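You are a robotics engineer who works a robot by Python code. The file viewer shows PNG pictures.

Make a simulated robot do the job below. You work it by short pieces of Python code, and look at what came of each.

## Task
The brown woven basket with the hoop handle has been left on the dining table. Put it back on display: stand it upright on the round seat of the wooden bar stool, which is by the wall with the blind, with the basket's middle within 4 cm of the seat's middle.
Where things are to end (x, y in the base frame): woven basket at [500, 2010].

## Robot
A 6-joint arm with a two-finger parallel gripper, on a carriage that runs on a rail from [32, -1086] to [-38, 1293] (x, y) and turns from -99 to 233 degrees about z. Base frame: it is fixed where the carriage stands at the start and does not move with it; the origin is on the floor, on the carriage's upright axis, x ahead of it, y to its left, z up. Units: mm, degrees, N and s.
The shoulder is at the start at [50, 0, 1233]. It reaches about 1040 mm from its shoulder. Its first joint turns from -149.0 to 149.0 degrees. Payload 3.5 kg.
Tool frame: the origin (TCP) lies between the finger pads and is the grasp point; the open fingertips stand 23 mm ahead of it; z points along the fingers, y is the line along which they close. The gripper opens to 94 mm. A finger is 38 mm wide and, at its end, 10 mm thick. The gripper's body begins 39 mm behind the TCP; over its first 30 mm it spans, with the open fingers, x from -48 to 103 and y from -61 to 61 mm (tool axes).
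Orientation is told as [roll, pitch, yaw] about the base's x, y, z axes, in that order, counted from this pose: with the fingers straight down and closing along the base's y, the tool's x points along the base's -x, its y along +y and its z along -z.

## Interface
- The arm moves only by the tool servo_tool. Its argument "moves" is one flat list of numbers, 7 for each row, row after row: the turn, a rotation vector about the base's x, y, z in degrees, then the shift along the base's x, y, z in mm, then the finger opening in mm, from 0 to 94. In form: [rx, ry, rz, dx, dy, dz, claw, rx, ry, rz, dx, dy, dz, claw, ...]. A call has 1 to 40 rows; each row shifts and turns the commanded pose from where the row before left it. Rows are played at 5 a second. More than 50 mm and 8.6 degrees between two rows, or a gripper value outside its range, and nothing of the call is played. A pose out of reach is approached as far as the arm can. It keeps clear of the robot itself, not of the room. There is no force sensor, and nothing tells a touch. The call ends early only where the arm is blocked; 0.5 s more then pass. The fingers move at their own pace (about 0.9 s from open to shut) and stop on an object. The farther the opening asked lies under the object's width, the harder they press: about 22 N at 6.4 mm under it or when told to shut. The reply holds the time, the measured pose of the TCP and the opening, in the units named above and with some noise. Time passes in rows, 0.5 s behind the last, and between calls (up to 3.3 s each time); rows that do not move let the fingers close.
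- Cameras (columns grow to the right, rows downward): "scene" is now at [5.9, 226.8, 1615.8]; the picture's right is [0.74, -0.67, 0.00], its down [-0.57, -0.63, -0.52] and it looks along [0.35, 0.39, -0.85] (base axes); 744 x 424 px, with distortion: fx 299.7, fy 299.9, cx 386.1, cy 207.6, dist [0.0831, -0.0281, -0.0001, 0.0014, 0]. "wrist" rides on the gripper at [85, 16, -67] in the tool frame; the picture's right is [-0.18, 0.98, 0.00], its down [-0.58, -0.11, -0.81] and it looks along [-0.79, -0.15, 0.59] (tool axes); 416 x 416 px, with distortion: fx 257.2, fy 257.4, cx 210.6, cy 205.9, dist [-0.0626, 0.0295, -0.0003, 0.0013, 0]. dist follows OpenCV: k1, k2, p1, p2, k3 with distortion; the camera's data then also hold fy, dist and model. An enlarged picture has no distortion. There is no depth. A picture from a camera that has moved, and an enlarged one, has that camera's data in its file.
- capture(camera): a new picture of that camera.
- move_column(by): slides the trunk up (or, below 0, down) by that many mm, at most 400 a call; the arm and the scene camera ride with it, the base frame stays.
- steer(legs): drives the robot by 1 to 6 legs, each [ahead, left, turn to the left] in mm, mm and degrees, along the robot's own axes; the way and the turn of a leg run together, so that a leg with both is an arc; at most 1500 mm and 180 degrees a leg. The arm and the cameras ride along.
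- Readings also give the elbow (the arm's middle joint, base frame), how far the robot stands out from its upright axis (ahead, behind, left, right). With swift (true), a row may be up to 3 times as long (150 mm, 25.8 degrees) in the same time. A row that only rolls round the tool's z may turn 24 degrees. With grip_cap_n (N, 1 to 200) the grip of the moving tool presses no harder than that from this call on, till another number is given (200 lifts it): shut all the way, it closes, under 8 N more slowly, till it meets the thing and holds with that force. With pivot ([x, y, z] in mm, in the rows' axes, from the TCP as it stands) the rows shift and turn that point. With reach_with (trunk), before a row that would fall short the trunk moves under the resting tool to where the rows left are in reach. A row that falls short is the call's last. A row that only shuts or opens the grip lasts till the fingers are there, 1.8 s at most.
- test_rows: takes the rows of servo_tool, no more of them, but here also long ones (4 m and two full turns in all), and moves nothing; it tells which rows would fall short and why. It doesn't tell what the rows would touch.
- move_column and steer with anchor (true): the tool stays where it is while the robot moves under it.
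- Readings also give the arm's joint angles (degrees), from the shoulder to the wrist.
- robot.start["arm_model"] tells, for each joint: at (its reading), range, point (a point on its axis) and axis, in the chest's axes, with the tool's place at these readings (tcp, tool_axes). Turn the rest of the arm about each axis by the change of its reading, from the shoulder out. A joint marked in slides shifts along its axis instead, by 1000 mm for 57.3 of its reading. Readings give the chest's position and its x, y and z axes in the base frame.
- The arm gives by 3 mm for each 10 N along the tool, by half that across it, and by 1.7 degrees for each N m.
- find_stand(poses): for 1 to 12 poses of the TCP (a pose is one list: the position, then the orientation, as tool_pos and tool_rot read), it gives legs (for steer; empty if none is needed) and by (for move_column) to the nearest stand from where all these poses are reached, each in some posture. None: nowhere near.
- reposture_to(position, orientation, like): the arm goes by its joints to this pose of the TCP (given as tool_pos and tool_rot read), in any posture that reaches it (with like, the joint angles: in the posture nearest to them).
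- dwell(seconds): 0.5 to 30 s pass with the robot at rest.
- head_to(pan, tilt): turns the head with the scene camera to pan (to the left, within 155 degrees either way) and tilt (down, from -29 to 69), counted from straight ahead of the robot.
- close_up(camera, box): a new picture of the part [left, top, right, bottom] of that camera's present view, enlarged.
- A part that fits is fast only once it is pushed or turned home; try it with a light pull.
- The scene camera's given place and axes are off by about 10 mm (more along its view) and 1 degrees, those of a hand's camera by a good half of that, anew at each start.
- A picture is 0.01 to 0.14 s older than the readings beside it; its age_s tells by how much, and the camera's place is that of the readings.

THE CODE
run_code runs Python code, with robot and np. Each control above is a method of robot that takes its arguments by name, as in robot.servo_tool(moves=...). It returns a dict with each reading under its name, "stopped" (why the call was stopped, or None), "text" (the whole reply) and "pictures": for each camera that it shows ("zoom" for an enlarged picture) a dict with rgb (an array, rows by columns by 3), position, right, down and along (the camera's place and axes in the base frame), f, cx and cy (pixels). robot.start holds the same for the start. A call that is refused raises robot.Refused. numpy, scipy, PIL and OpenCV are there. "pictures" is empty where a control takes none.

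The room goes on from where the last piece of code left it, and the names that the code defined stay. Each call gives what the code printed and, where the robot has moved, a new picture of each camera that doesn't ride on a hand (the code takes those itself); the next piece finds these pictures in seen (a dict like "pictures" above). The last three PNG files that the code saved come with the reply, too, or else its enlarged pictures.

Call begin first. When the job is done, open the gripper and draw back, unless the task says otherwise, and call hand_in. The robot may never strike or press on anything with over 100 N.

Request:
begin()

```text
The code runs in /workdir/runs/start0.
clock: 0.0
tool_pos: [558.6, 285.3, 1062.3]
tool_rot: [0.0, -0.1, 0.0]
width: 93.9
joint angles: [-29.4, 0.0, 4.9, 5.5, 0.0, -90.0, 29.4]
elbow: [469.4, 237.0, 1232.4]
trunk travel left (down, up): [-758.0, 212.0]
robot x, y, heading: [3.4, 0.8, 0.2]
stands out: [608.0, 287.0, 1507.0, 1299.0]
chest position: [0.2, -1.4, 1233.8]
chest axes: [[1.0, 0.0, 0.0], [0.0, 1.0, 0.0], [0.0, 0.0, 1.0]]
head pan, tilt: [48.1, 58.5]
at 0 s; pictures: scene
```

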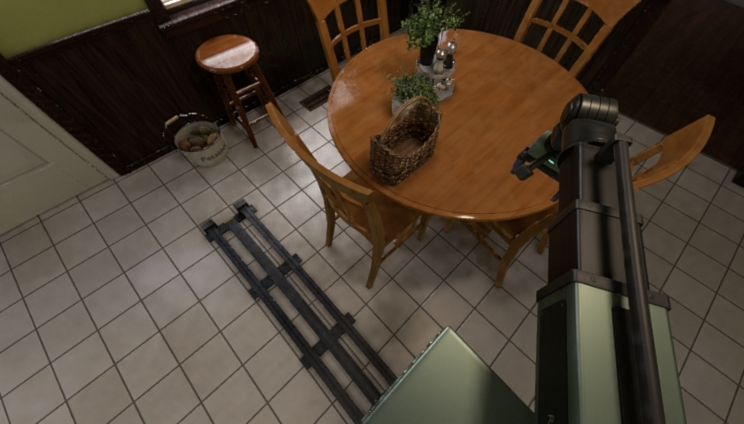

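```python
import pprint
s=robot.start
for k,v in s.items():
    if k!='pictures': print(k, v)
for k,v in s['pictures'].items():
    print(k,{a:b for a,b in v.items() if a!='rgb'})
r=robot.close_up(camera='scene',box=[340,70,480,200])
r2=robot.close_up(camera='scene',box=[160,10,320,180])
r3=robot.capture(camera='wrist')
print(r3['text'])
print({a:b for a,b in r['pictures']['zoom'].items() if a!='rgb'})
from PIL import Image
Image.fromarray(r['pictures']['zoom']['rgb']).save('a.png')
Image.fromarray(r2['pictures']['zoom']['rgb']).save('b.png')
Image.fromarray(r3['pictures']['wrist']['rgb']).save('c.png')
```

```text
stopped None
text clock: 0.0
tool_pos: [558.6, 285.3, 1062.3]
tool_rot: [0.0, -0.1, 0.0]
width: 93.9
joint angles: [-29.4, 0.0, 4.9, 5.5, 0.0, -90.0, 29.4]
elbow: [469.4, 237.0, 1232.4]
trunk travel left (down, up): [-758.0, 212.0]
robot x, y, heading: [3.4, 0.8, 0.2]
stands out: [608.0, 287.0, 1507.0, 1299.0]
chest position: [0.2, -1.4, 1233.8]
chest axes: [[1.0, 0.0, 0.0], [0.0, 1.0, 0.0], [0.0, 0.0, 1.0]]
head pan, tilt: [48.1, 58.5]
clock 0.0
tool_pos [558.6, 285.3, 1062.3]
tool_rot [0.0, -0.1, 0.0]
width 93.9
joint angles [-29.4, 0.0, 4.9, 5.5, 0.0, -90.0, 29.4]
elbow [469.4, 237.0, 1232.4]
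trunk travel left (down, up) [-758.0, 212.0]
robot x, y, heading [3.4, 0.8, 0.2]
stands out [608.0, 287.0, 1507.0, 1299.0]
chest position [0.2, -1.4, 1233.8]
chest axes [[1.0, 0.0, 0.0], [0.0, 1.0, 0.0], [0.0, 0.0, 1.0]]
head pan, tilt [48.1, 58.5]
arm_model {'at': [-29.37, 0.0, 4.93, 5.52, 0.0, -90.0, 29.37], 'range': [[-147.0, 147.0], [0.0, 0.0], [0.0, 14.0], [0.0, 14.0], [-164.0, 164.0], [-115.0, 115.0], [-172.0, 172.0]], 'point': [[50.0, 0.0, -110.0], [50.0, 0.0, 0.0], [369.0, 179.5, 0.0], [470.4, 236.6, 0.0], [470.4, 236.6, 0.0], [557.5, 285.6, 0.0], [557.5, 285.6, -65.0]], 'axis': [[0.0, 0.0, -1.0], [0.0, 0.0, 0.0], [0.8715, 0.4904, 0.0], [0.8715, 0.4904, 0.0], [0.8715, 0.4904, 0.0], [0.4904, -0.8715, 0.0001], [0.0001, 0.0, -1.0]], 'slides': [False, False, True, True, False, False, False], 'tcp': [557.5, 285.6, -172.0], 'tool_axes': [[-1.0, 0.0, -0.0001], [0.0, 1.0, 0.0], [0.0001, 0.0, -1.0]]}
scene {'position': array([   5.9,  226.8, 1615.8]), 'right': array([ 0.7443, -0.6679,  0.    ]), 'down': array([-0.5694, -0.6344, -0.5228]), 'along': array([ 0.3492,  0.3891, -0.8525]), 'f': 299.7, 'cx': 386.1, 'cy': 207.6, 'fy': 299.9, 'dist': array([ 0.0831, -0.0281, -0.0001,  0.0014,  0.    ]), 'model': 'radial', 'age_s': 0.037}
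wrist {'position': array([ 471.9,  301.3, 1127.3]), 'right': array([1.850e-01, 9.827e-01, 1.000e-04]), 'down': array([ 0.5804, -0.1093,  0.807 ]), 'along': array([ 0.793 , -0.1493, -0.5906]), 'f': 257.2, 'cx': 210.6, 'cy': 205.9, 'fy': 257.4, 'dist': array([-0.0626,  0.0295, -0.0003,  0.0013,  0.    ]), 'model': 'radial', 'age_s': 0.042}
taken
{'position': array([   5.9,  226.8, 1615.8]), 'right': array([ 0.7443, -0.6679,  0.    ]), 'down': array([-0.5694, -0.6344, -0.5228]), 'along': array([ 0.3492,  0.3891, -0.8525]), 'f': 993.1, 'cx': 293.9, 'cy': 448.2, 'age_s': 0.037}
at 0 s; pictures: a.png, b.png, c.png
```

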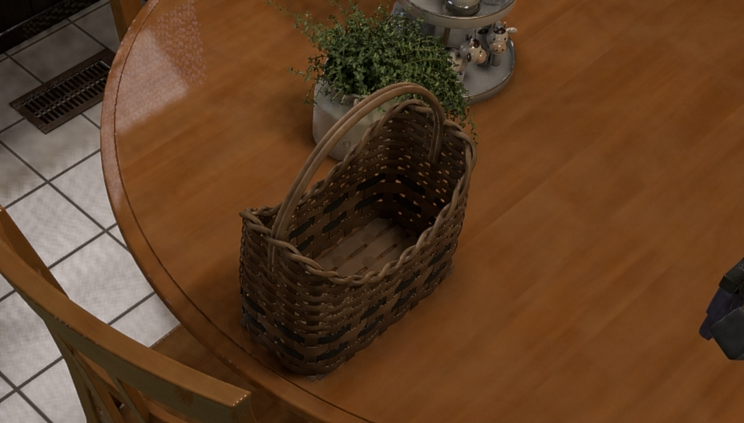

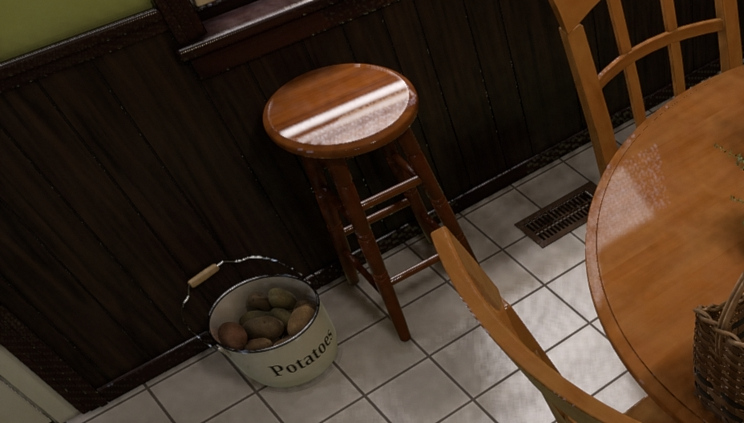

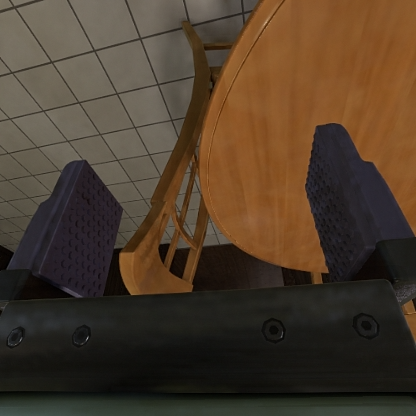

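```python
import cv2, pickle
from PIL import Image, ImageDraw
np.set_printoptions(precision=1,suppress=True)
def K(c): return np.array([[c['f'],0,c['cx']],[0,c.get('fy',c['f']),c['cy']],[0,0,1.]])
def D(c): return np.array(c['dist'],float) if 'dist' in c and c['dist'] is not None else np.zeros(5)
def Rm(c): return np.array([c['right'],c['down'],c['along']],float)
def ray(c,uv):
    p=cv2.undistortPointsIter(np.array([[uv]],float),K(c),D(c),None,None,(3,100,1e-9))[0,0]
    d=Rm(c).T@np.array([p[0],p[1],1.]); return np.array(c['position'],float),d/np.linalg.norm(d)
def onz(c,uv,z):
    o,d=ray(c,uv); return o+d*(z-o[2])/d[2]
def proj(c,P):
    P=np.atleast_2d(np.array(P,float)); Q=(P-c['position'])@Rm(c).T
    return cv2.projectPoints(Q,np.zeros(3),np.zeros(3),K(c),D(c))[0][:,0]
def tri(obs):
    A=np.zeros((3,3));b=np.zeros(3);rs=[]
    for c,uv in obs:
        o,d=ray(c,uv);M=np.eye(3)-np.outer(d,d);A+=M;b+=M@o;rs.append((o,M))
    p=np.linalg.solve(A,b); return p,[round(float(np.linalg.norm(M@(p-o))),1) for o,M in rs]
def save(c,n,scale=1):
    im=Image.fromarray(c['rgb'])
    if scale!=1: im=im.resize((int(im.width*scale),int(im.height*scale)),Image.LANCZOS)
    im.save(n)
def show(r):
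    print({k:r[k] for k in r if k not in('text','pictures')})
S0=s['pictures']['scene']; Z0=r['pictures']['zoom']; Z0s=r2['pictures']['zoom']
for z in (720,760):
    print(z,[onz(Z0,p,z) for p in [(245,325),(310,376),(450,270)]])
for z in (600,700,750):
    print('stool',z,onz(Z0s,(341,105),z))
print('stool leg',onz(Z0s,(405,340),0))
print('rail end',onz(S0,(225,218),0))
for p in [(370,287),(329,246),(499,286)]: print('chair leg',onz(S0,p,0))
rr=robot.head_to(pan=55,tilt=32); show(rr)
S1=robot.capture(camera='scene')['pictures']['scene']; save(S1,'a.png',1.6)
rr=robot.head_to(pan=100,tilt=35)
S2=robot.capture(camera='scene')['pictures']['scene']; save(S2,'b.png',1.6)
rr=robot.head_to(pan=40,tilt=0)
S3=robot.capture(camera='scene')['pictures']['scene']; save(S3,'c.png',1.6)
print(S1['position'],S2['position'],S3['position'])
```

```text
720 [array([441.7, 796.2, 720. ]), array([448.8, 693.6, 720. ]), array([677. , 696.7, 720. ])]
760 [array([422.2, 770.8, 760. ]), array([429. , 672.7, 760. ]), array([647. , 675.7, 760. ])]
stool 600 [ 442.9 2034.6  600. ]
stool 700 [ 399.9 1856.6  700. ]
stool 750 [ 378.4 1767.6  750. ]
stool leg [ 311.8 1952.9    0. ]
rail end [-110.9 1563.4    0. ]
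chair leg [266.1 647.5   0. ]
chair leg [243.6 991.5   0. ]
chair leg [789.1 191.9   0. ]
{'stopped': None, 'clock': 1.3, 'tool_pos': [558.6, 285.3, 1062.3], 'tool_rot': [0.0, -0.1, 0.0], 'width': 93.9, 'joint angles': [-29.4, 0.0, 4.9, 5.5, 0.0, -90.0, 29.4], 'elbow': [469.4, 237.0, 1232.4], 'trunk travel left (down, up)': [-758.0, 212.0], 'robot x, y, heading': [3.4, 0.8, 0.2], 'stands out': [608.0, 287.0, 1507.0, 1299.0], 'chest position': [0.2, -1.4, 1233.8], 'chest axes': [[1.0, 0.0, 0.0], [0.0, 1.0, 0.0], [0.0, 0.0, 1.0]], 'head pan, tilt': [55.0, 32.1]}
[  13.6  253.9 1657.7] [ -62.2  268.9 1652.4] [  35.5  237.6 1717.2]
at 5 s; pictures: scene, a.png, b.png, c.png
```

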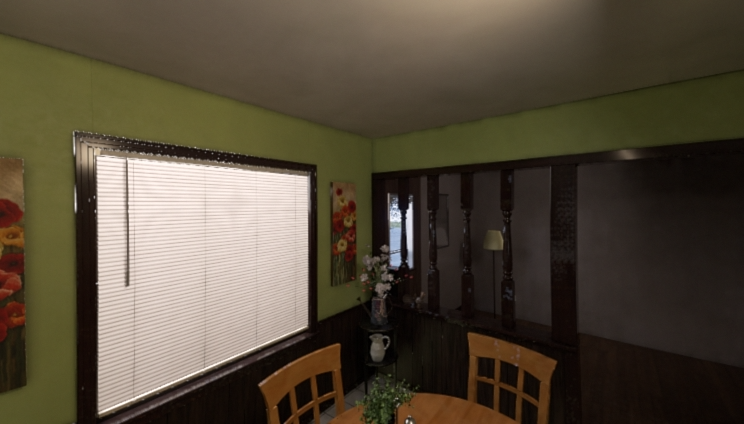

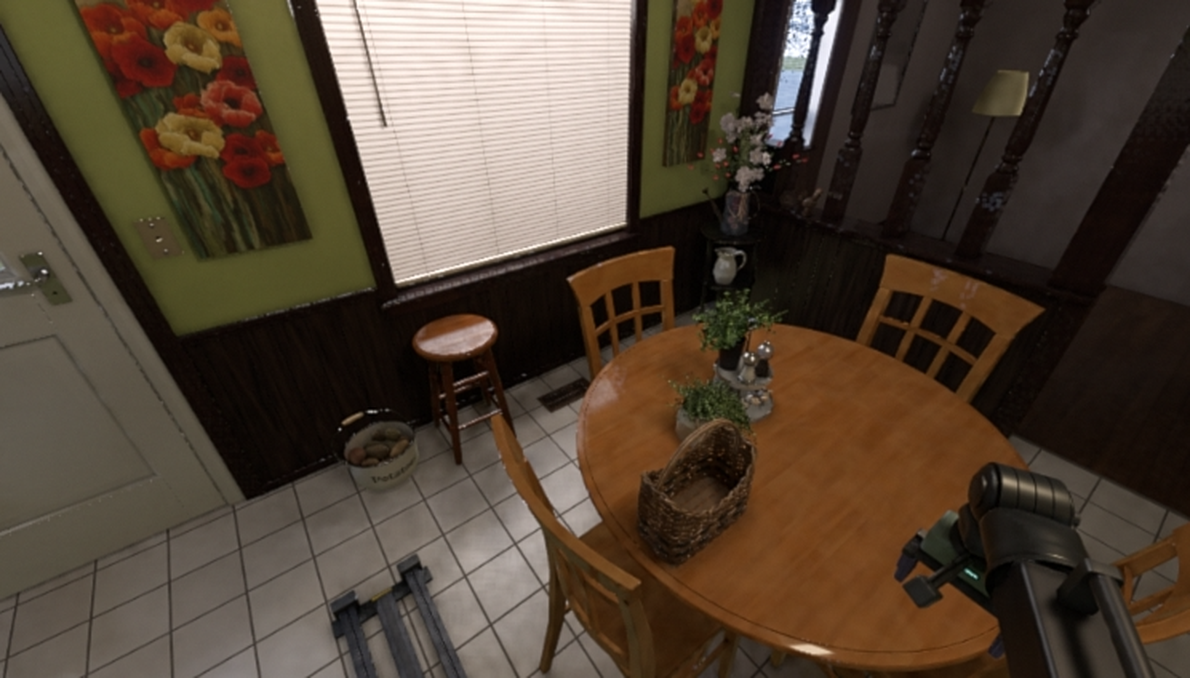

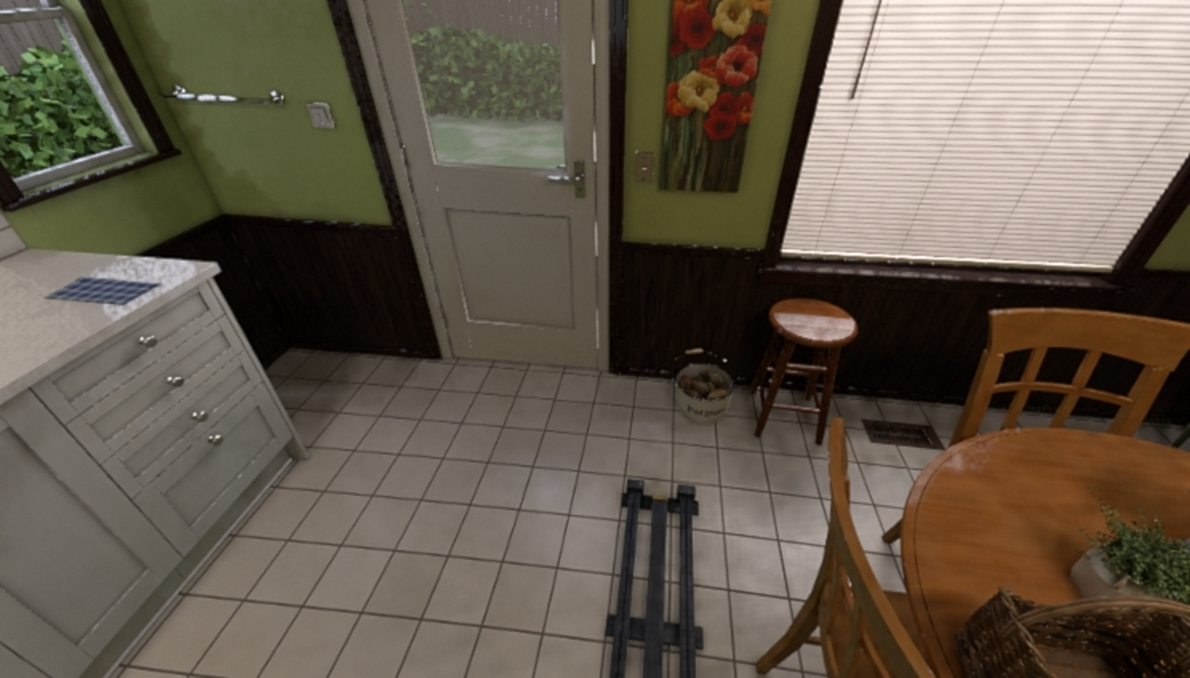

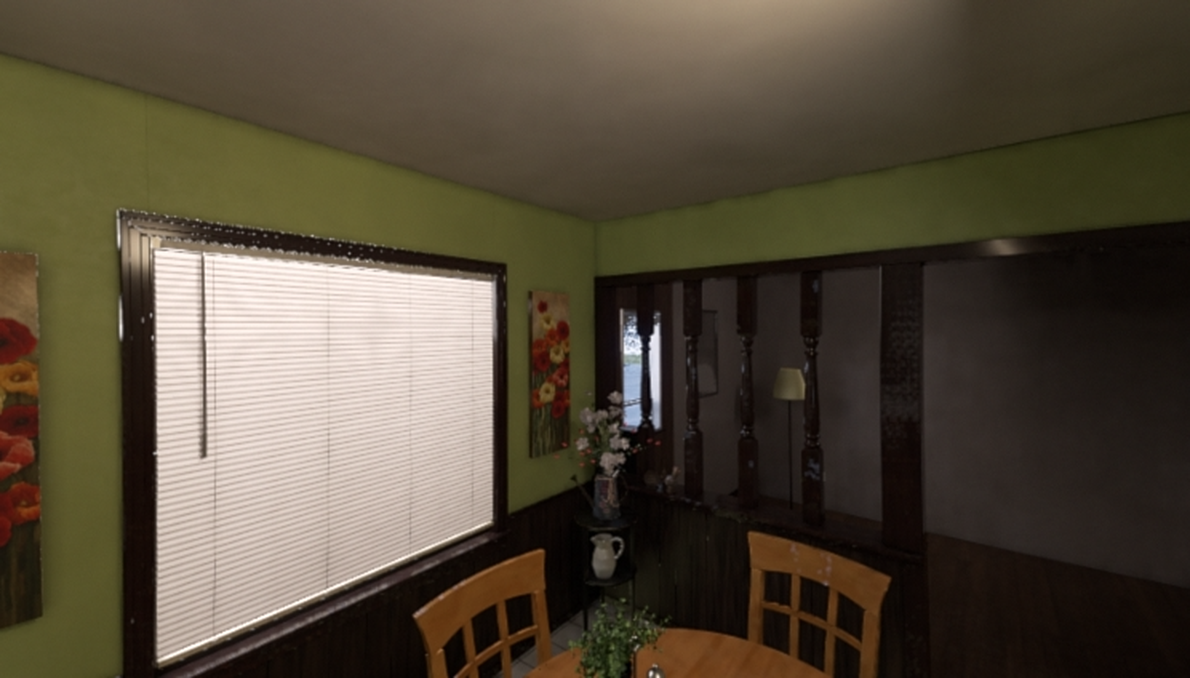

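```python
rr=robot.head_to(pan=48,tilt=58)
rr=robot.move_column(by=200); show(rr)
S4=robot.capture(camera='scene')['pictures']['scene']; save(S4,'a.png',1.6)
Z4=robot.close_up(camera='scene',box=[250,70,490,260])['pictures']['zoom']
rr=robot.head_to(pan=0,tilt=69)
S5=robot.capture(camera='scene')['pictures']['scene']; save(S5,'b.png',1.6)
rr=robot.head_to(pan=140,tilt=69)
S6=robot.capture(camera='scene')['pictures']['scene']; save(S6,'c.png',1.6)
rr=robot.head_to(pan=48,tilt=58)
```

```text
{'stopped': None, 'clock': 8.9, 'tool_pos': [558.3, 284.9, 1261.2], 'tool_rot': [0.0, -0.1, 0.0], 'width': 93.9, 'joint angles': [-29.4, 0.0, 4.9, 5.5, 0.0, -90.0, 29.4], 'elbow': [472.3, 236.4, 1434.7], 'trunk travel left (down, up)': [-958.0, 12.0], 'robot x, y, heading': [3.4, 0.8, 0.2], 'stands out': [608.0, 287.0, 1507.0, 1299.0], 'chest position': [-0.4, -0.9, 1433.1], 'chest axes': [[1.0, 0.0, -0.0001], [0.0, 1.0, -0.0001], [0.0001, 0.0001, 1.0]], 'head pan, tilt': [48.1, 58.0]}
at 15 s; pictures: scene, a.png, b.png, c.png
```

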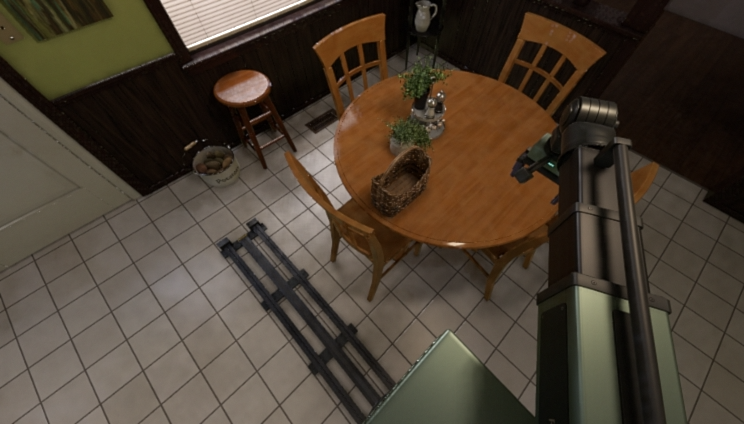

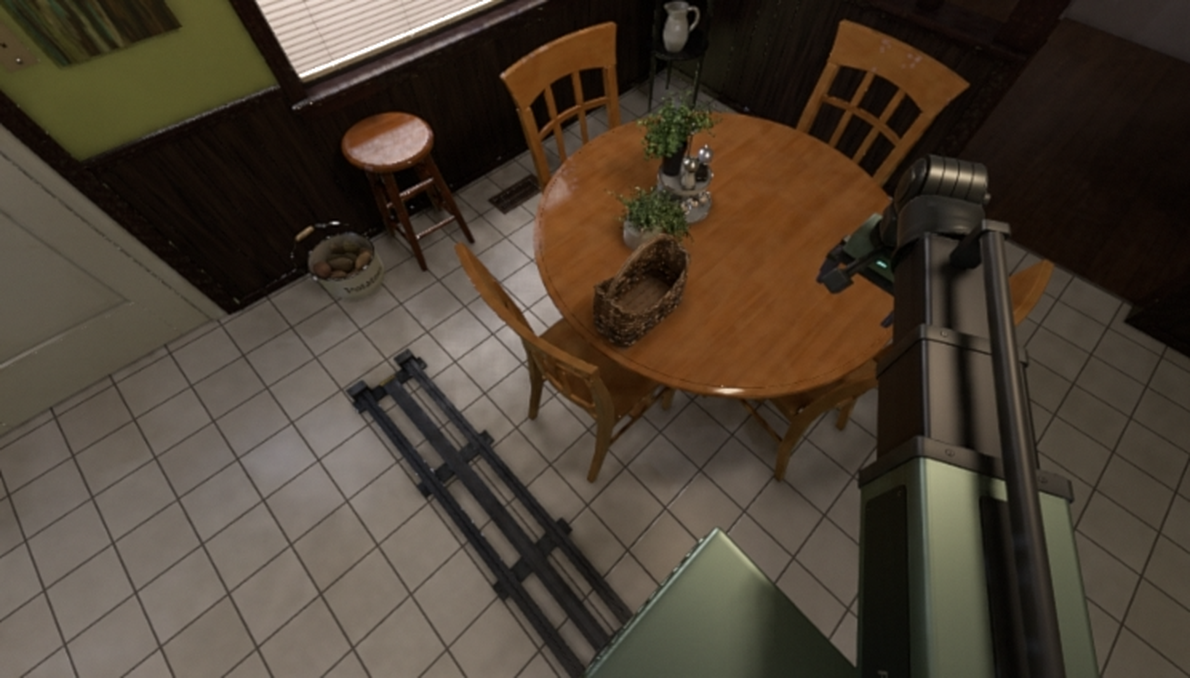

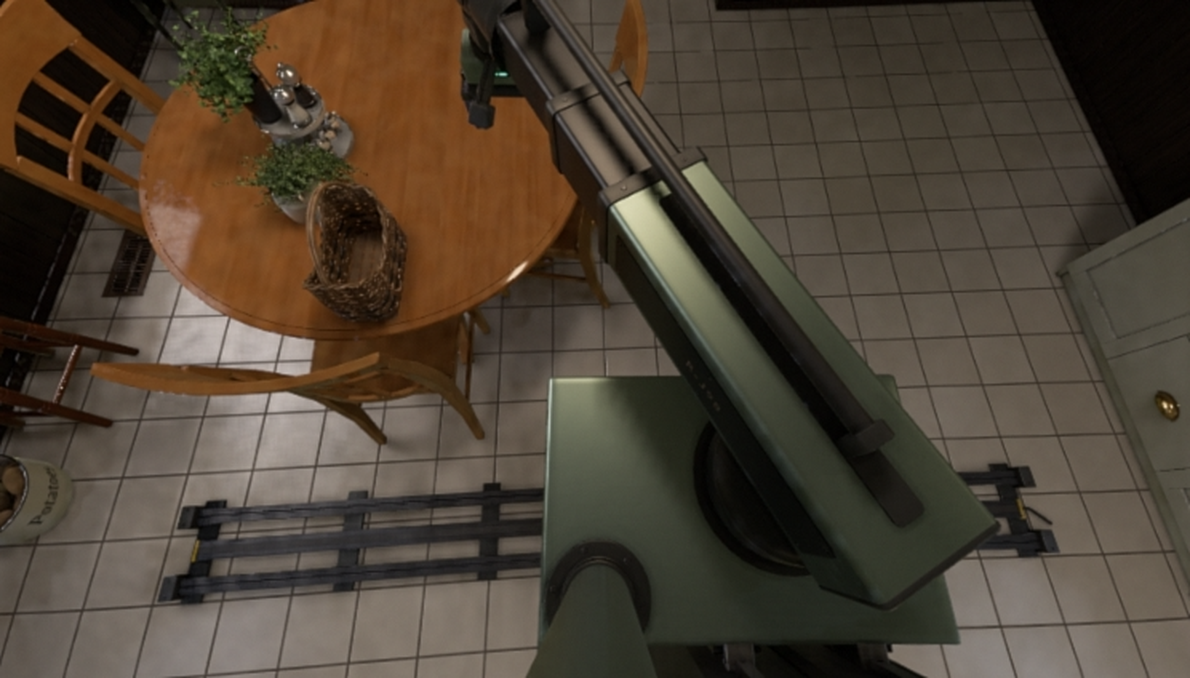

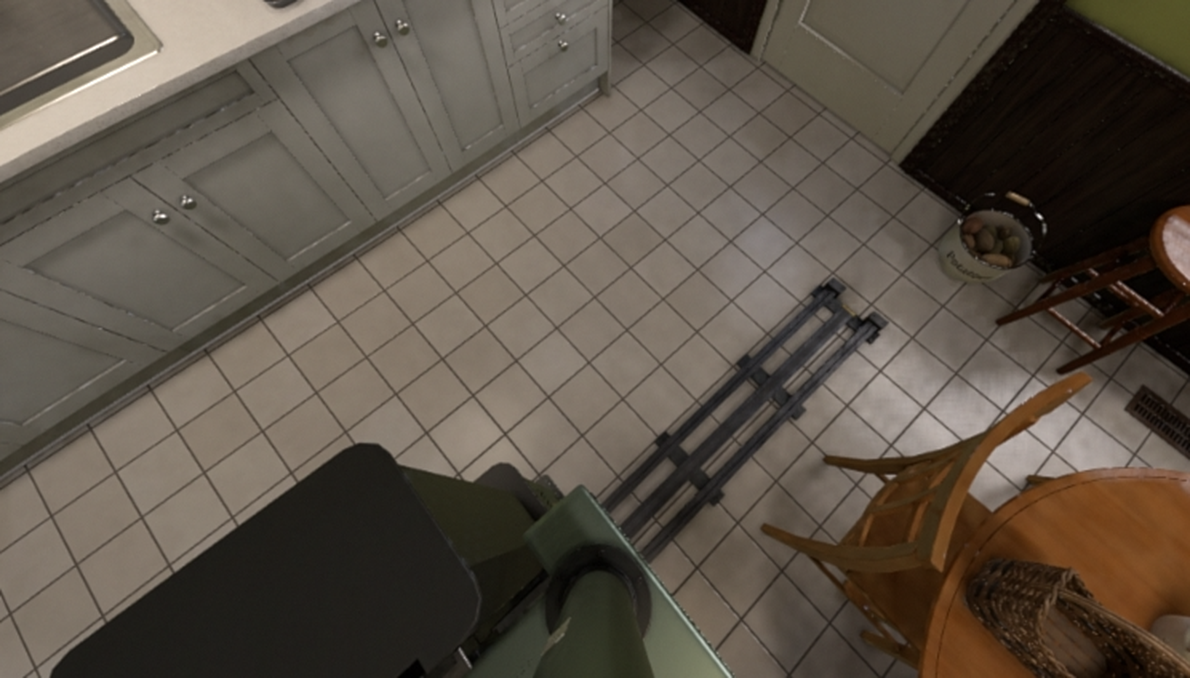

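```python
print('chair top L',tri([(S0,(268,104)),(S4,(458/1.6,245/1.6)),(S5,(93/1.6,368/1.6))]))
print('chair top R',tri([(S0,(378,194)),(S4,(598/1.6,368/1.6)),(S5,(378/1.6,355/1.6))]))
for z in (1290,1320): print(onz(S5,(552/1.6,378/1.6),z),onz(S5,(893/1.6,376/1.6),z))
rr=robot.steer(legs=[[-8,280,0]]); show(rr)
S7=robot.capture(camera='scene')['pictures']['scene']; save(S7,'a.png',1.6)
save(Z4,'b.png')
```

```text
chair top L (array([ 251.8, 1045.4,  980.6]), [7.0, 12.2, 19.1])
chair top R (array([284.1, 584. , 970.2]), [15.7, 9.3, 17.2])
[ 160.6  242.4 1290. ] [ 163.7 -127.8 1290. ]
[ 152.2  238.2 1320. ] [ 155.  -110.4 1320. ]
{'stopped': None, 'clock': 17.5, 'tool_pos': [549.9, 568.8, 1260.3], 'tool_rot': [0.0, -0.1, 0.0], 'width': 93.9, 'joint angles': [-29.4, 0.0, 4.9, 5.5, 0.0, -90.0, 29.4], 'elbow': [463.6, 519.9, 1432.1], 'trunk travel left (down, up)': [-958.0, 12.0], 'robot x, y, heading': [-8.4, 281.4, 0.1], 'stands out': [608.0, 287.0, 1224.0, 1582.0], 'chest position': [-8.1, 282.8, 1432.8], 'chest axes': [[1.0, 0.0001, 0.0001], [-0.0001, 1.0, 0.0], [-0.0001, 0.0, 1.0]], 'head pan, tilt': [48.1, 58.0]}
at 18 s; pictures: scene, a.png, b.png
```

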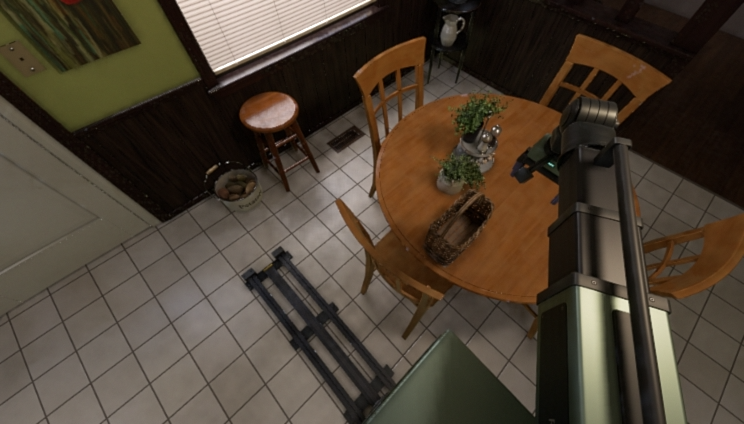

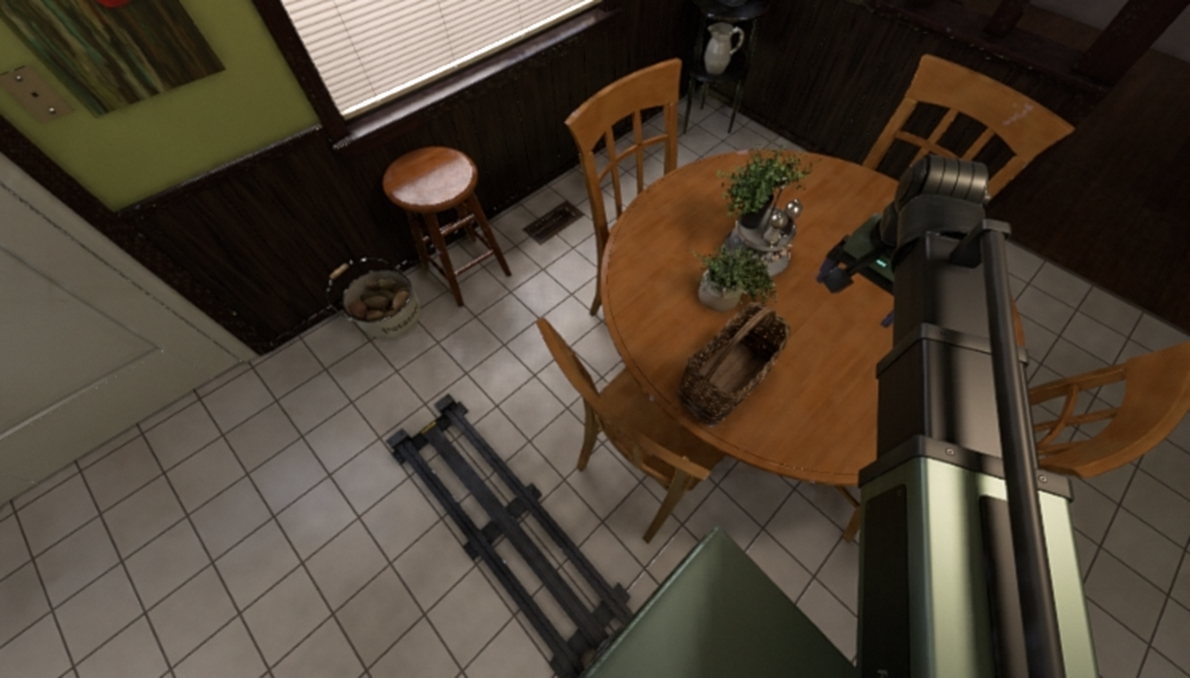

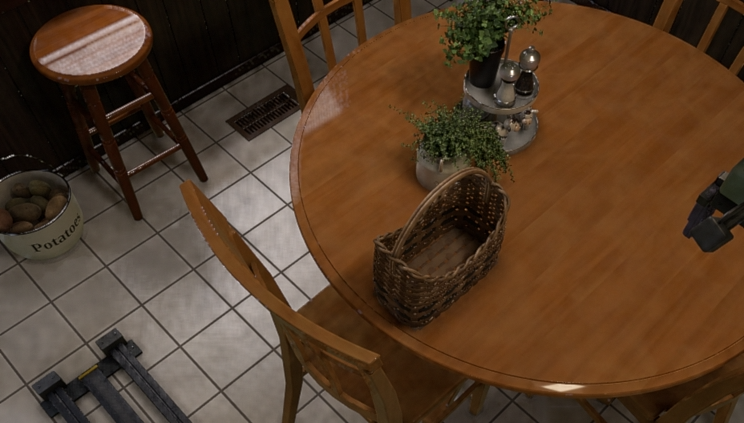

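```python
Z7=robot.close_up(camera='scene',box=[400,165,520,275])['pictures']['zoom']; save(Z7,'a.png',1.6)
save(Z0,'b.png',1.6)
Z7s=robot.close_up(camera='scene',box=[200,70,340,200])['pictures']['zoom']; save(Z7s,'c.png',1.6)
```

```text
at 18 s; pictures: a.png, b.png, c.png
```

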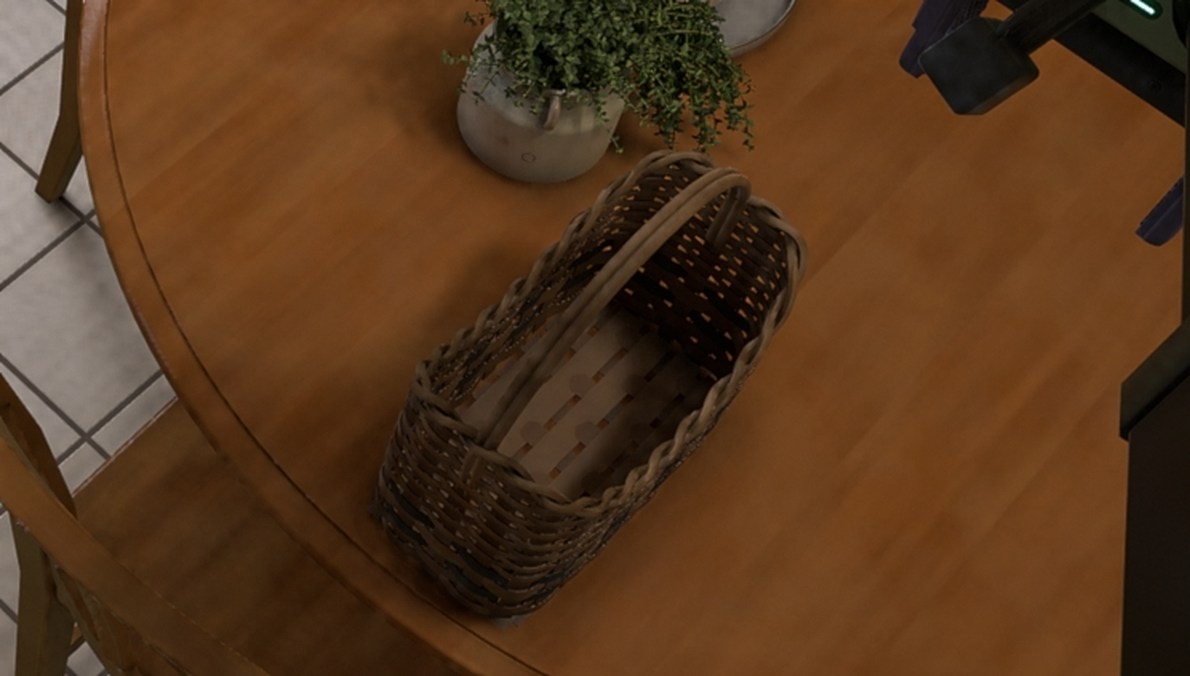

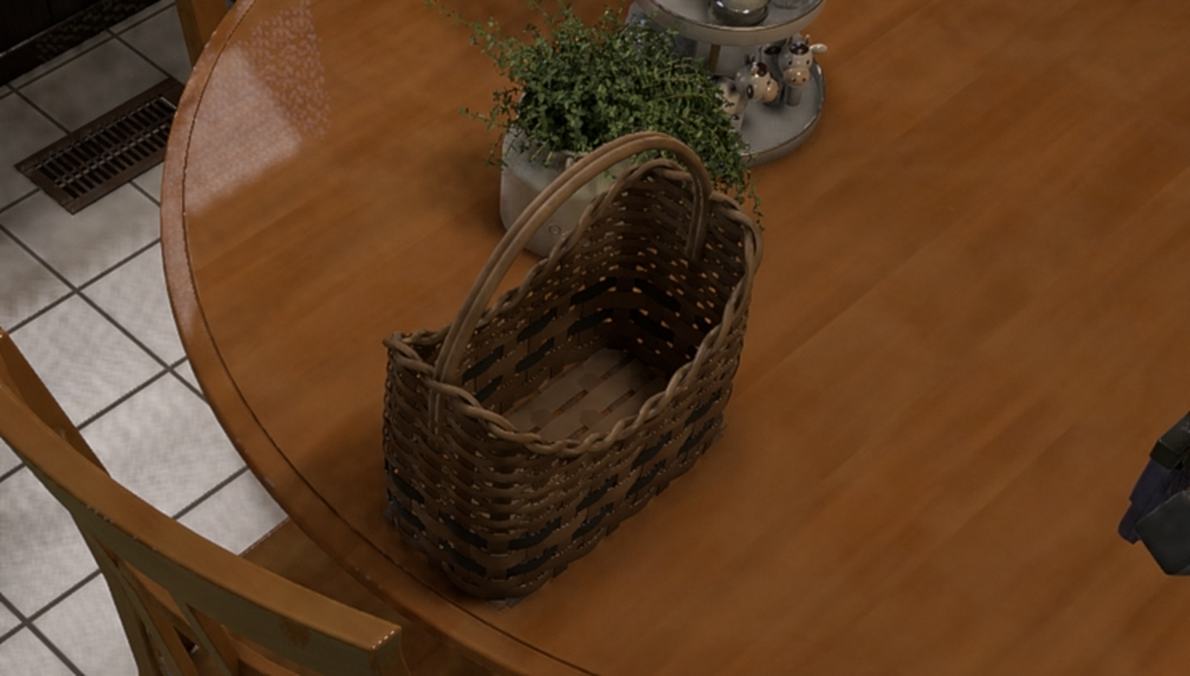

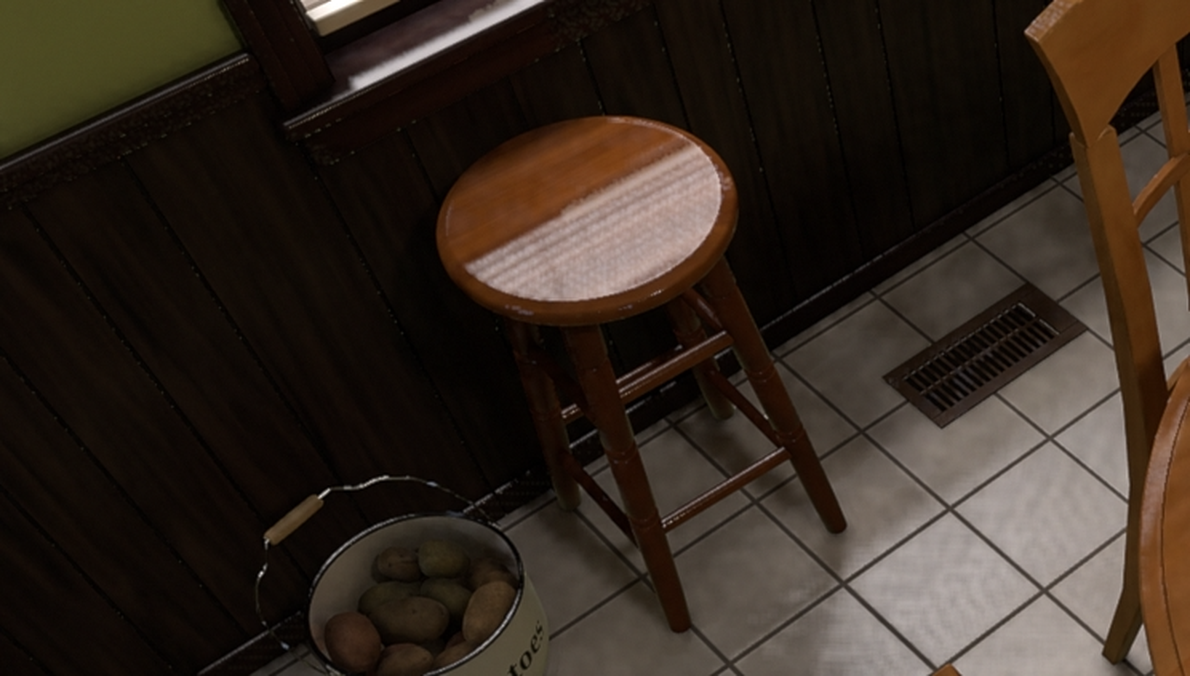

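```python
def h(u,v,s=1.6): return ((u+.5)/s-.5,(v+.5)/s-.5)
pts={'near root':((441,387),(481,452)),'far root':((706,196),(741,198)),'far end':((692,259),(716,244)),'base near right':((508,604),(510,626)),'base near left':((388,515),(370,511)),'pot ring':((555,230),(528,157)),'base far left in':((612,348),(615,305))}
for k,(a,b) in pts.items(): print(k,tri([(Z0,h(*a)),(Z7,h(*b))]))
print('seat',tri([(Z0s,(341,104)),(Z7s,h(586,207))]))
print('leg',tri([(Z0s,(405,340)),(Z7s,h(680,630))]))
rr=robot.head_to(pan=0,tilt=62)
S8=robot.capture(camera='scene')['pictures']['scene']; 
rr=robot.steer(legs=[[-7,260,0]]); show(rr)
S9=robot.capture(camera='scene')['pictures']['scene']; save(S8,'a.png',1.6)
W9=robot.capture(camera='wrist')['pictures']['wrist']; save(W9,'b.png',2)
```

```text
near root (array([417.8, 712.3, 938.9]), [1.0, 1.0])
far root (array([647.4, 722.4, 938.5]), [1.1, 1.1])
far end (array([646.8, 724.2, 887.2]), [0.0, 0.0])
base near right (array([427.9, 662.2, 768.2]), [1.5, 1.5])
base near left (array([417.2, 769.4, 770.7]), [0.6, 0.6])
pot ring (array([668.3, 872. , 801.2]), [0.6, 0.6])
base far left in (array([619. , 758. , 802.1]), [2.7, 2.7])
seat (array([ 446.2, 2044.6,  596.3]), [0.1, 0.1])
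leg (array([ 305. , 1908.1,   42. ]), [1.2, 1.2])
{'stopped': None, 'clock': 21.4, 'tool_pos': [541.9, 827.8, 1261.3], 'tool_rot': [0.0, -0.1, 0.1], 'width': 93.9, 'joint angles': [-29.4, 0.0, 4.9, 5.5, 0.0, -90.0, 29.4], 'elbow': [453.5, 776.2, 1432.7], 'trunk travel left (down, up)': [-958.0, 12.0], 'robot x, y, heading': [-16.2, 544.2, 0.0], 'stands out': [608.0, 287.0, 965.0, 1841.0], 'chest position': [-16.1, 541.3, 1433.1], 'chest axes': [[1.0, 0.0015, 0.0001], [-0.0015, 1.0, 0.0003], [-0.0001, -0.0003, 1.0]], 'head pan, tilt': [-0.1, 62.1]}
at 21 s; pictures: scene, a.png, b.png
```

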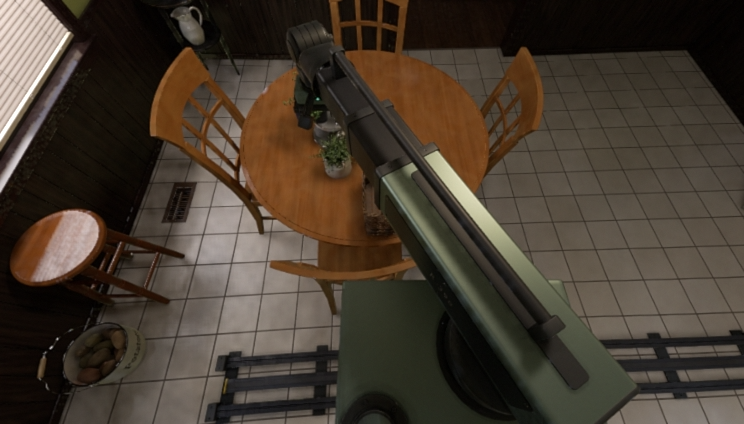

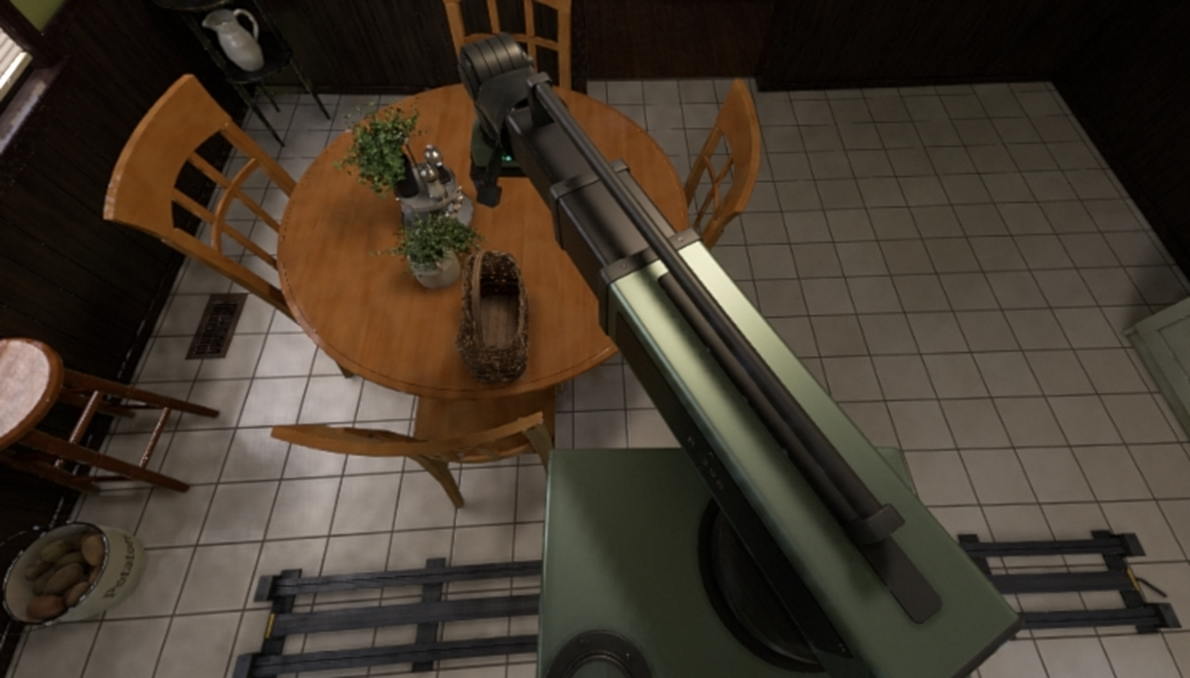

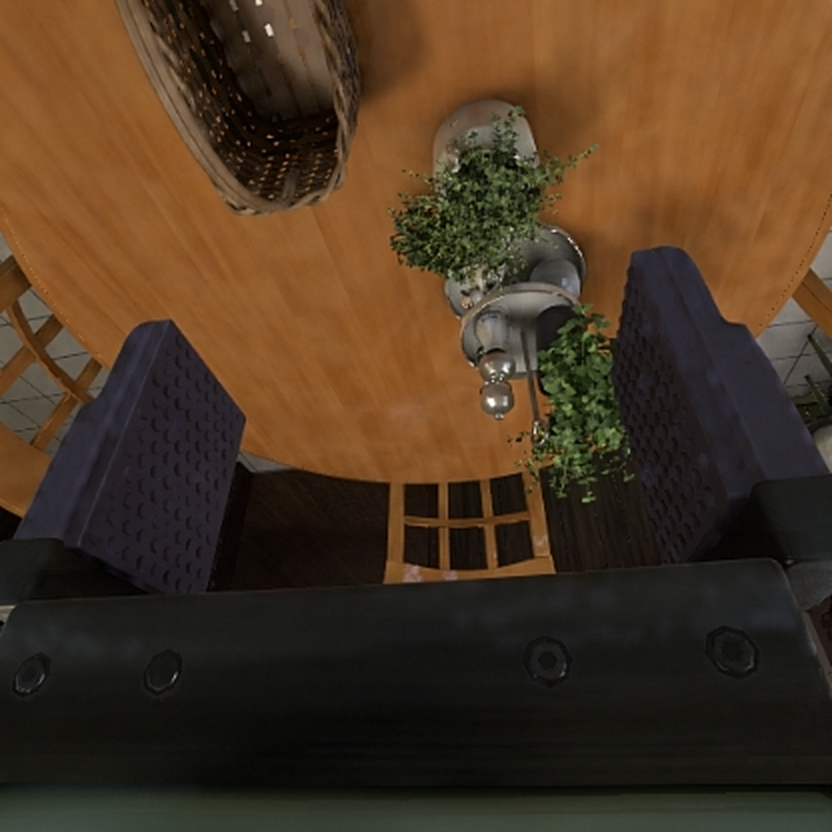

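```python
from scipy.spatial.transform import Rotation as Rot
from scipy.optimize import least_squares
sift=cv2.SIFT_create(nfeatures=4000,contrastThreshold=0.01)
def feats(c,sc=2):
    g=cv2.cvtColor(c['rgb'],cv2.COLOR_RGB2GRAY)
    g=cv2.resize(g,None,fx=sc,fy=sc,interpolation=cv2.INTER_CUBIC)
    g=cv2.createCLAHE(2.0,(6,6)).apply(g)
    k,d=sift.detectAndCompute(g,None)
    uv=(np.array([p.pt for p in k])+.5-.25)/sc-.5
    n=cv2.undistortPointsIter(uv.reshape(-1,1,2),K(c),D(c),None,None,(3,100,1e-9))[:,0]
    n=np.c_[n,np.ones(len(n))]; n/=np.linalg.norm(n,axis=1)[:,None]
    return uv,n,d
def corr(c,x):
    c2=dict(c); R=Rm(c).T
    R2=R@Rot.from_rotvec(np.radians(x[:3])).as_matrix()
    c2['right'],c2['down'],c2['along']=R2.T
    c2['position']=np.array(c['position'])+R@x[3:6]
    return c2
def pairres(c1,c2,n1,n2):
    d1=n1@Rm(c1); d2=n2@Rm(c2); b=c2['position']-c1['position']; b=b/np.linalg.norm(b)
    e=np.cross(d1,d2)@b
    g=np.sqrt((np.cross(b,d1)**2).sum(1)+(np.cross(b,d2)**2).sum(1))
    return e/g*c1['f']
def depths(c1,c2,n1,n2):
    d1=n1@Rm(c1); d2=n2@Rm(c2); b=c2['position']-c1['position']
    a=(d1*d2).sum(1); t1=((d1@b)-a*(d2@b))/(1-a*a); return t1, np.degrees(np.arccos(np.clip(a,-1,1)))
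def matchall(cs,F,x,tol,mind=700,maxd=8000):
    M=[];bf=cv2.BFMatcher()
    for i in range(len(cs)):
        for j in range(i+1,len(cs)):
            m=[a for a,b in bf.knnMatch(F[i][2],F[j][2],k=2) if a.distance<.72*b.distance]
            if len(m)<8: continue
            n1=F[i][1][[a.queryIdx for a in m]];n2=F[j][1][[a.trainIdx for a in m]]
            c1,c2=corr(cs[i],x),corr(cs[j],x)
            e=pairres(c1,c2,n1,n2); t,ang=depths(c1,c2,n1,n2)
            ok=(abs(e)<tol)&(((t>mind)&(t<maxd))|(ang<3))
            if ok.sum()>=8: M.append((i,j,n1[ok],n2[ok]))
    return M
def calib(cs,M,x0,sig=(1,1,1,10,10,15)):
    def f(x):
        cc=[corr(c,x) for c in cs]
        return np.concatenate([pairres(cc[i],cc[j],a,b) for i,j,a,b in M]+[x/np.array(sig)*2])
    so=least_squares(f,x0,loss='soft_l1',f_scale=.4)
    return so.x,np.median(abs(so.fun)),np.median(abs(f(np.zeros(6))))
cs=[S0,S1,S2,S3,S4,S5,S6,S7,S8,S9]
F=[feats(c) for c in cs]
x=np.zeros(6)
for tol in (10,3,1.5):
    M=matchall(cs,F,x,tol); x,a,b=calib(cs,M,x); print(np.round(x,2).tolist(),a,b,len(M),sum(len(m[2]) for m in M))
xs=x
C=lambda c:corr(c,xs)
for k,(a,b) in pts.items(): print(k,tri([(C(Z0),h(*a)),(C(Z7),h(*b))]))
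print('seat',tri([(C(Z0s),(341,104)),(C(Z7s),h(586,207)),(C(S9),(57,245))]))
print('leg',tri([(C(Z0s),(405,340)),(C(Z7s),h(680,630)),(C(S9),(169,301))]))
```

```text
[-0.46, 1.72, 0.36, 9.69, -0.44, 10.54] 0.22325530230709764 1.3187065601001393 42 2320
[-0.5, 1.75, 0.35, 9.03, -0.33, 12.49] 0.18483040326912542 1.0292102835564356 40 2116
[-0.48, 1.77, 0.35, 8.45, 0.27, 11.89] 0.16545855099084827 0.868524785418238 38 1986
near root (array([442.1, 683. , 929.6]), [0.9, 0.9])
far root (array([671.2, 688.5, 931.3]), [0.2, 0.2])
far end (array([670.8, 689.1, 880.6]), [0.7, 0.7])
base near right (array([451.7, 628.6, 763.7]), [1.6, 1.6])
base near left (array([444.4, 736.2, 761.6]), [0.8, 0.8])
pot ring (array([697.7, 834.7, 790.4]), [0.1, 0.1])
base far left in (array([644.7, 721.3, 795.2]), [3.2, 3.2])
seat (array([ 505.1, 2013.2,  551.2]), [2.6, 1.9, 3.7])
leg (array([ 367.8, 1855.3,   10.8]), [2.2, 3.0, 4.4])
at 21 s; pictures: none, as the robot has not moved
```

```python
def onplane(c,uv,p,n):
    o,d=ray(c,uv); return o+d*((np.array(p)-o)@n)/(d@n)
p0=np.array([442,683,930.]);p1=np.array([671,688.5,931]);n=np.cross(p1-p0,[0,0,1.]);n/=np.linalg.norm(n)
for uv in [(450,360),(470,310),(500,258),(530,220),(560,190),(600,160),(640,141),(670,143),(695,168)]:
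    P=onplane(C(Z0),h(*uv),p0,n); print(P,(proj(C(Z7),P)[0]*1.6))
rr=robot.steer(legs=[[7,-260,0]]); show(rr)
def pose():
    return robot.dwell(seconds=0.5)
def Rtool(rot): return Rot.from_euler('xyz',rot,degrees=True)
def rows_to(cur,pos,rot=None,w=94,step=30,astep=6):
    p=np.array(cur['tool_pos']); d=np.array(pos,float)-p
    rv=np.zeros(3) if rot is None else np.degrees((Rtool(rot)*Rtool(cur['tool_rot']).inv()).as_rotvec())
    n=int(max(1,np.ceil(np.linalg.norm(d)/step),np.ceil(np.linalg.norm(rv)/astep)))
    return [float(v) for v in list(rv/n)+list(d/n)+[w]]*n
m=rows_to(rr,[330,686,1255],[0,0,0])
print(robot.test_rows(moves=m)['text'])
```

```text
[450.  683.2 946.4] [497.9 427.2]
[464.8 683.5 974.5] [526.7 384.4]
[486.8 684.1 997.9] [563.8 335.7]
[ 509.   684.6 1010.7] [597.1 296.5]
[ 531.6  685.2 1017.6] [628.3 262.6]
[ 563.   685.9 1019.8] [667.2 223.9]
[ 596.6  686.7 1013.9] [703.5 192.4]
[625.1 687.4 996.8] [726.6 179.4]
[654.3 688.1 962.5] [739.9 183.9]
{'stopped': None, 'clock': 23.5, 'tool_pos': [547.8, 565.4, 1260.5], 'tool_rot': [0.1, 0.0, 0.3], 'width': 93.9, 'joint angles': [-29.4, 0.0, 4.9, 5.5, 0.0, -90.0, 29.4], 'elbow': [461.8, 515.3, 1433.0], 'trunk travel left (down, up)': [-958.0, 12.0], 'robot x, y, heading': [-7.8, 279.3, 0.2], 'stands out': [608.0, 287.0, 1229.0, 1577.0], 'chest position': [-7.5, 277.3, 1433.5], 'chest axes': [[1.0, 0.0045, 0.0001], [-0.0045, 1.0, 0.0002], [-0.0001, -0.0002, 1.0]], 'head pan, tilt': [-0.1, 62.1]}
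would fall short: row 5 (row 5: the arm can't take that pose from this posture; short by 29.0 mm and 0.0 degrees; no clear posture reaches the last pose from here; with reach_with the robot looks for a place from which the rows are in reach)
at 24 s; pictures: scene
```

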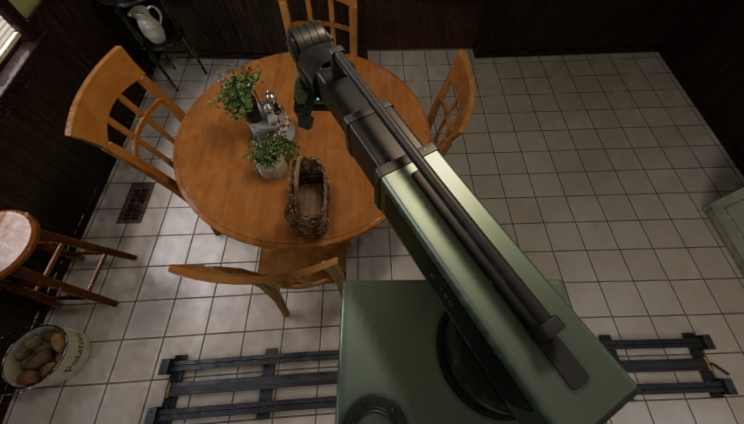

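```python
cur=rr
for tgt in ([330,686,1260.5],[450,686,1260.5],[557,686,1260.5],[557,686,1200],[557,686,1015],[440,400,1260.5],[500,279,1260.5],[400,279,1260.5],[700,686,1260.5]):
    m=rows_to(cur,tgt,[0,0,0],step=20)
    print(tgt,len(m)//7,robot.test_rows(moves=m)['text'])
print(robot.find_stand(poses=[[557,686,1015,0,0,0],[557,686,1100,0,0,0]])['text'])
print(robot.find_stand(poses=[[500,2010,860,0,0,0],[500,2010,900,0,0,0]])['text'])
```

```text
[330, 686, 1260.5] 13 every row is in reach
[450, 686, 1260.5] 8 every row is in reach
[557, 686, 1260.5] 7 every row is in reach
[557, 686, 1200] 7 would fall short: row 1, 2, 3, 4, 5, 6, 7 (row 1: the arm can't take that pose from this posture; short by 17.0 mm and 0.0 degrees; no clear posture reaches the last pose from here; with reach_with the robot looks for a place from which the rows are in reach)
[557, 686, 1015] 14 would fall short: row 1, 2, 3, 4, 5, 6, 7, 8, 9, 10, 11, 12, 13, 14 (row 1: the arm can't take that pose from this posture; short by 19.0 mm and 0.0 degrees; no clear posture reaches the last pose from here; with reach_with the robot looks for a place from which the rows are in reach)
[440, 400, 1260.5] 10 every row is in reach
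[500, 279, 1260.5] 15 every row is in reach
[400, 279, 1260.5] 17 would fall short: row 13, 14, 15, 16, 17 (row 13: joint 2, 3 at its end (1 is at the shoulder); short by 11.0 mm and 0.0 degrees; no clear posture reaches the last pose from here; with reach_with the robot looks for a place from which the rows are in reach)
[700, 686, 1260.5] 10 every row is in reach
legs: None
by: None
legs: None
by: None
at 24 s; pictures: scene
```

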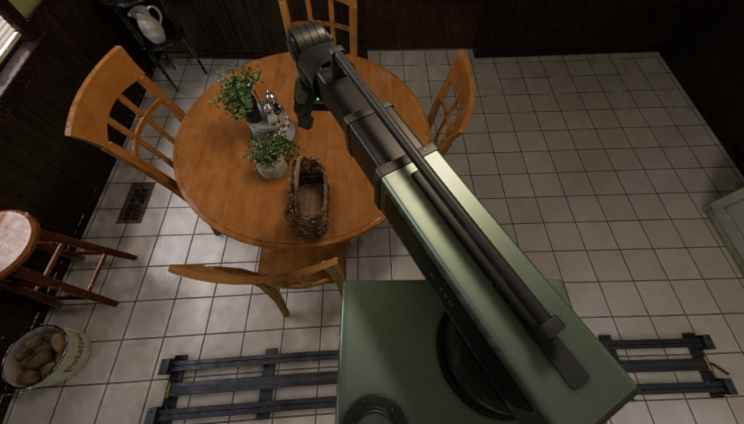

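```python
def go(xy,rot=None,w=94,step=25,astep=5,**kw):
    global cur
    m=rows_to(cur,[xy[0],xy[1],cur['tool_pos'][2]],rot,w,step,astep)
    cur=robot.servo_tool(moves=m,**kw)
    print('go',cur['stopped'],cur['tool_pos'],cur['tool_rot'],cur['width'],cur['joint angles'])
    return cur
def col(by):
    global cur
    cur=robot.move_column(by=by); print('col',cur['stopped'],cur['tool_pos'],cur['tool_rot'],cur['width'],cur['chest position']); return cur
def wr(): return robot.capture(camera='wrist')['pictures']['wrist']
def sc(): return robot.capture(camera='scene')['pictures']['scene']
def zoom(cam,box): return robot.close_up(camera=cam,box=[float(b) for b in box])['pictures']['zoom']
Ws=[]
Ws.append(wr())
go([450,600],[0,0,0]); Ws.append(wr())
go([450,686],[0,0,0]); Ws.append(wr())
go([330,686],[0,0,0]); Ws.append(wr())
save(Ws[1],'a.png',2);save(Ws[2],'b.png',2);save(Ws[3],'c.png',2)
```

```text
go None [448.8, 601.2, 1261.3] [0.1, 0.0, 0.2] 93.9 [-38.1, 0.0, 3.1, 3.7, 0.0, -90.0, 38.2]
go None [450.4, 684.8, 1261.3] [0.0, 0.0, -0.3] 93.9 [-44.7, 0.0, 4.8, 5.4, -0.1, -90.0, 45.2]
go None [366.5, 685.0, 1261.7] [0.0, -0.1, -0.3] 93.9 [-51.3, 0.0, 3.2, 3.8, -0.1, -90.0, 51.8]
at 28 s; pictures: scene, a.png, b.png, c.png
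```

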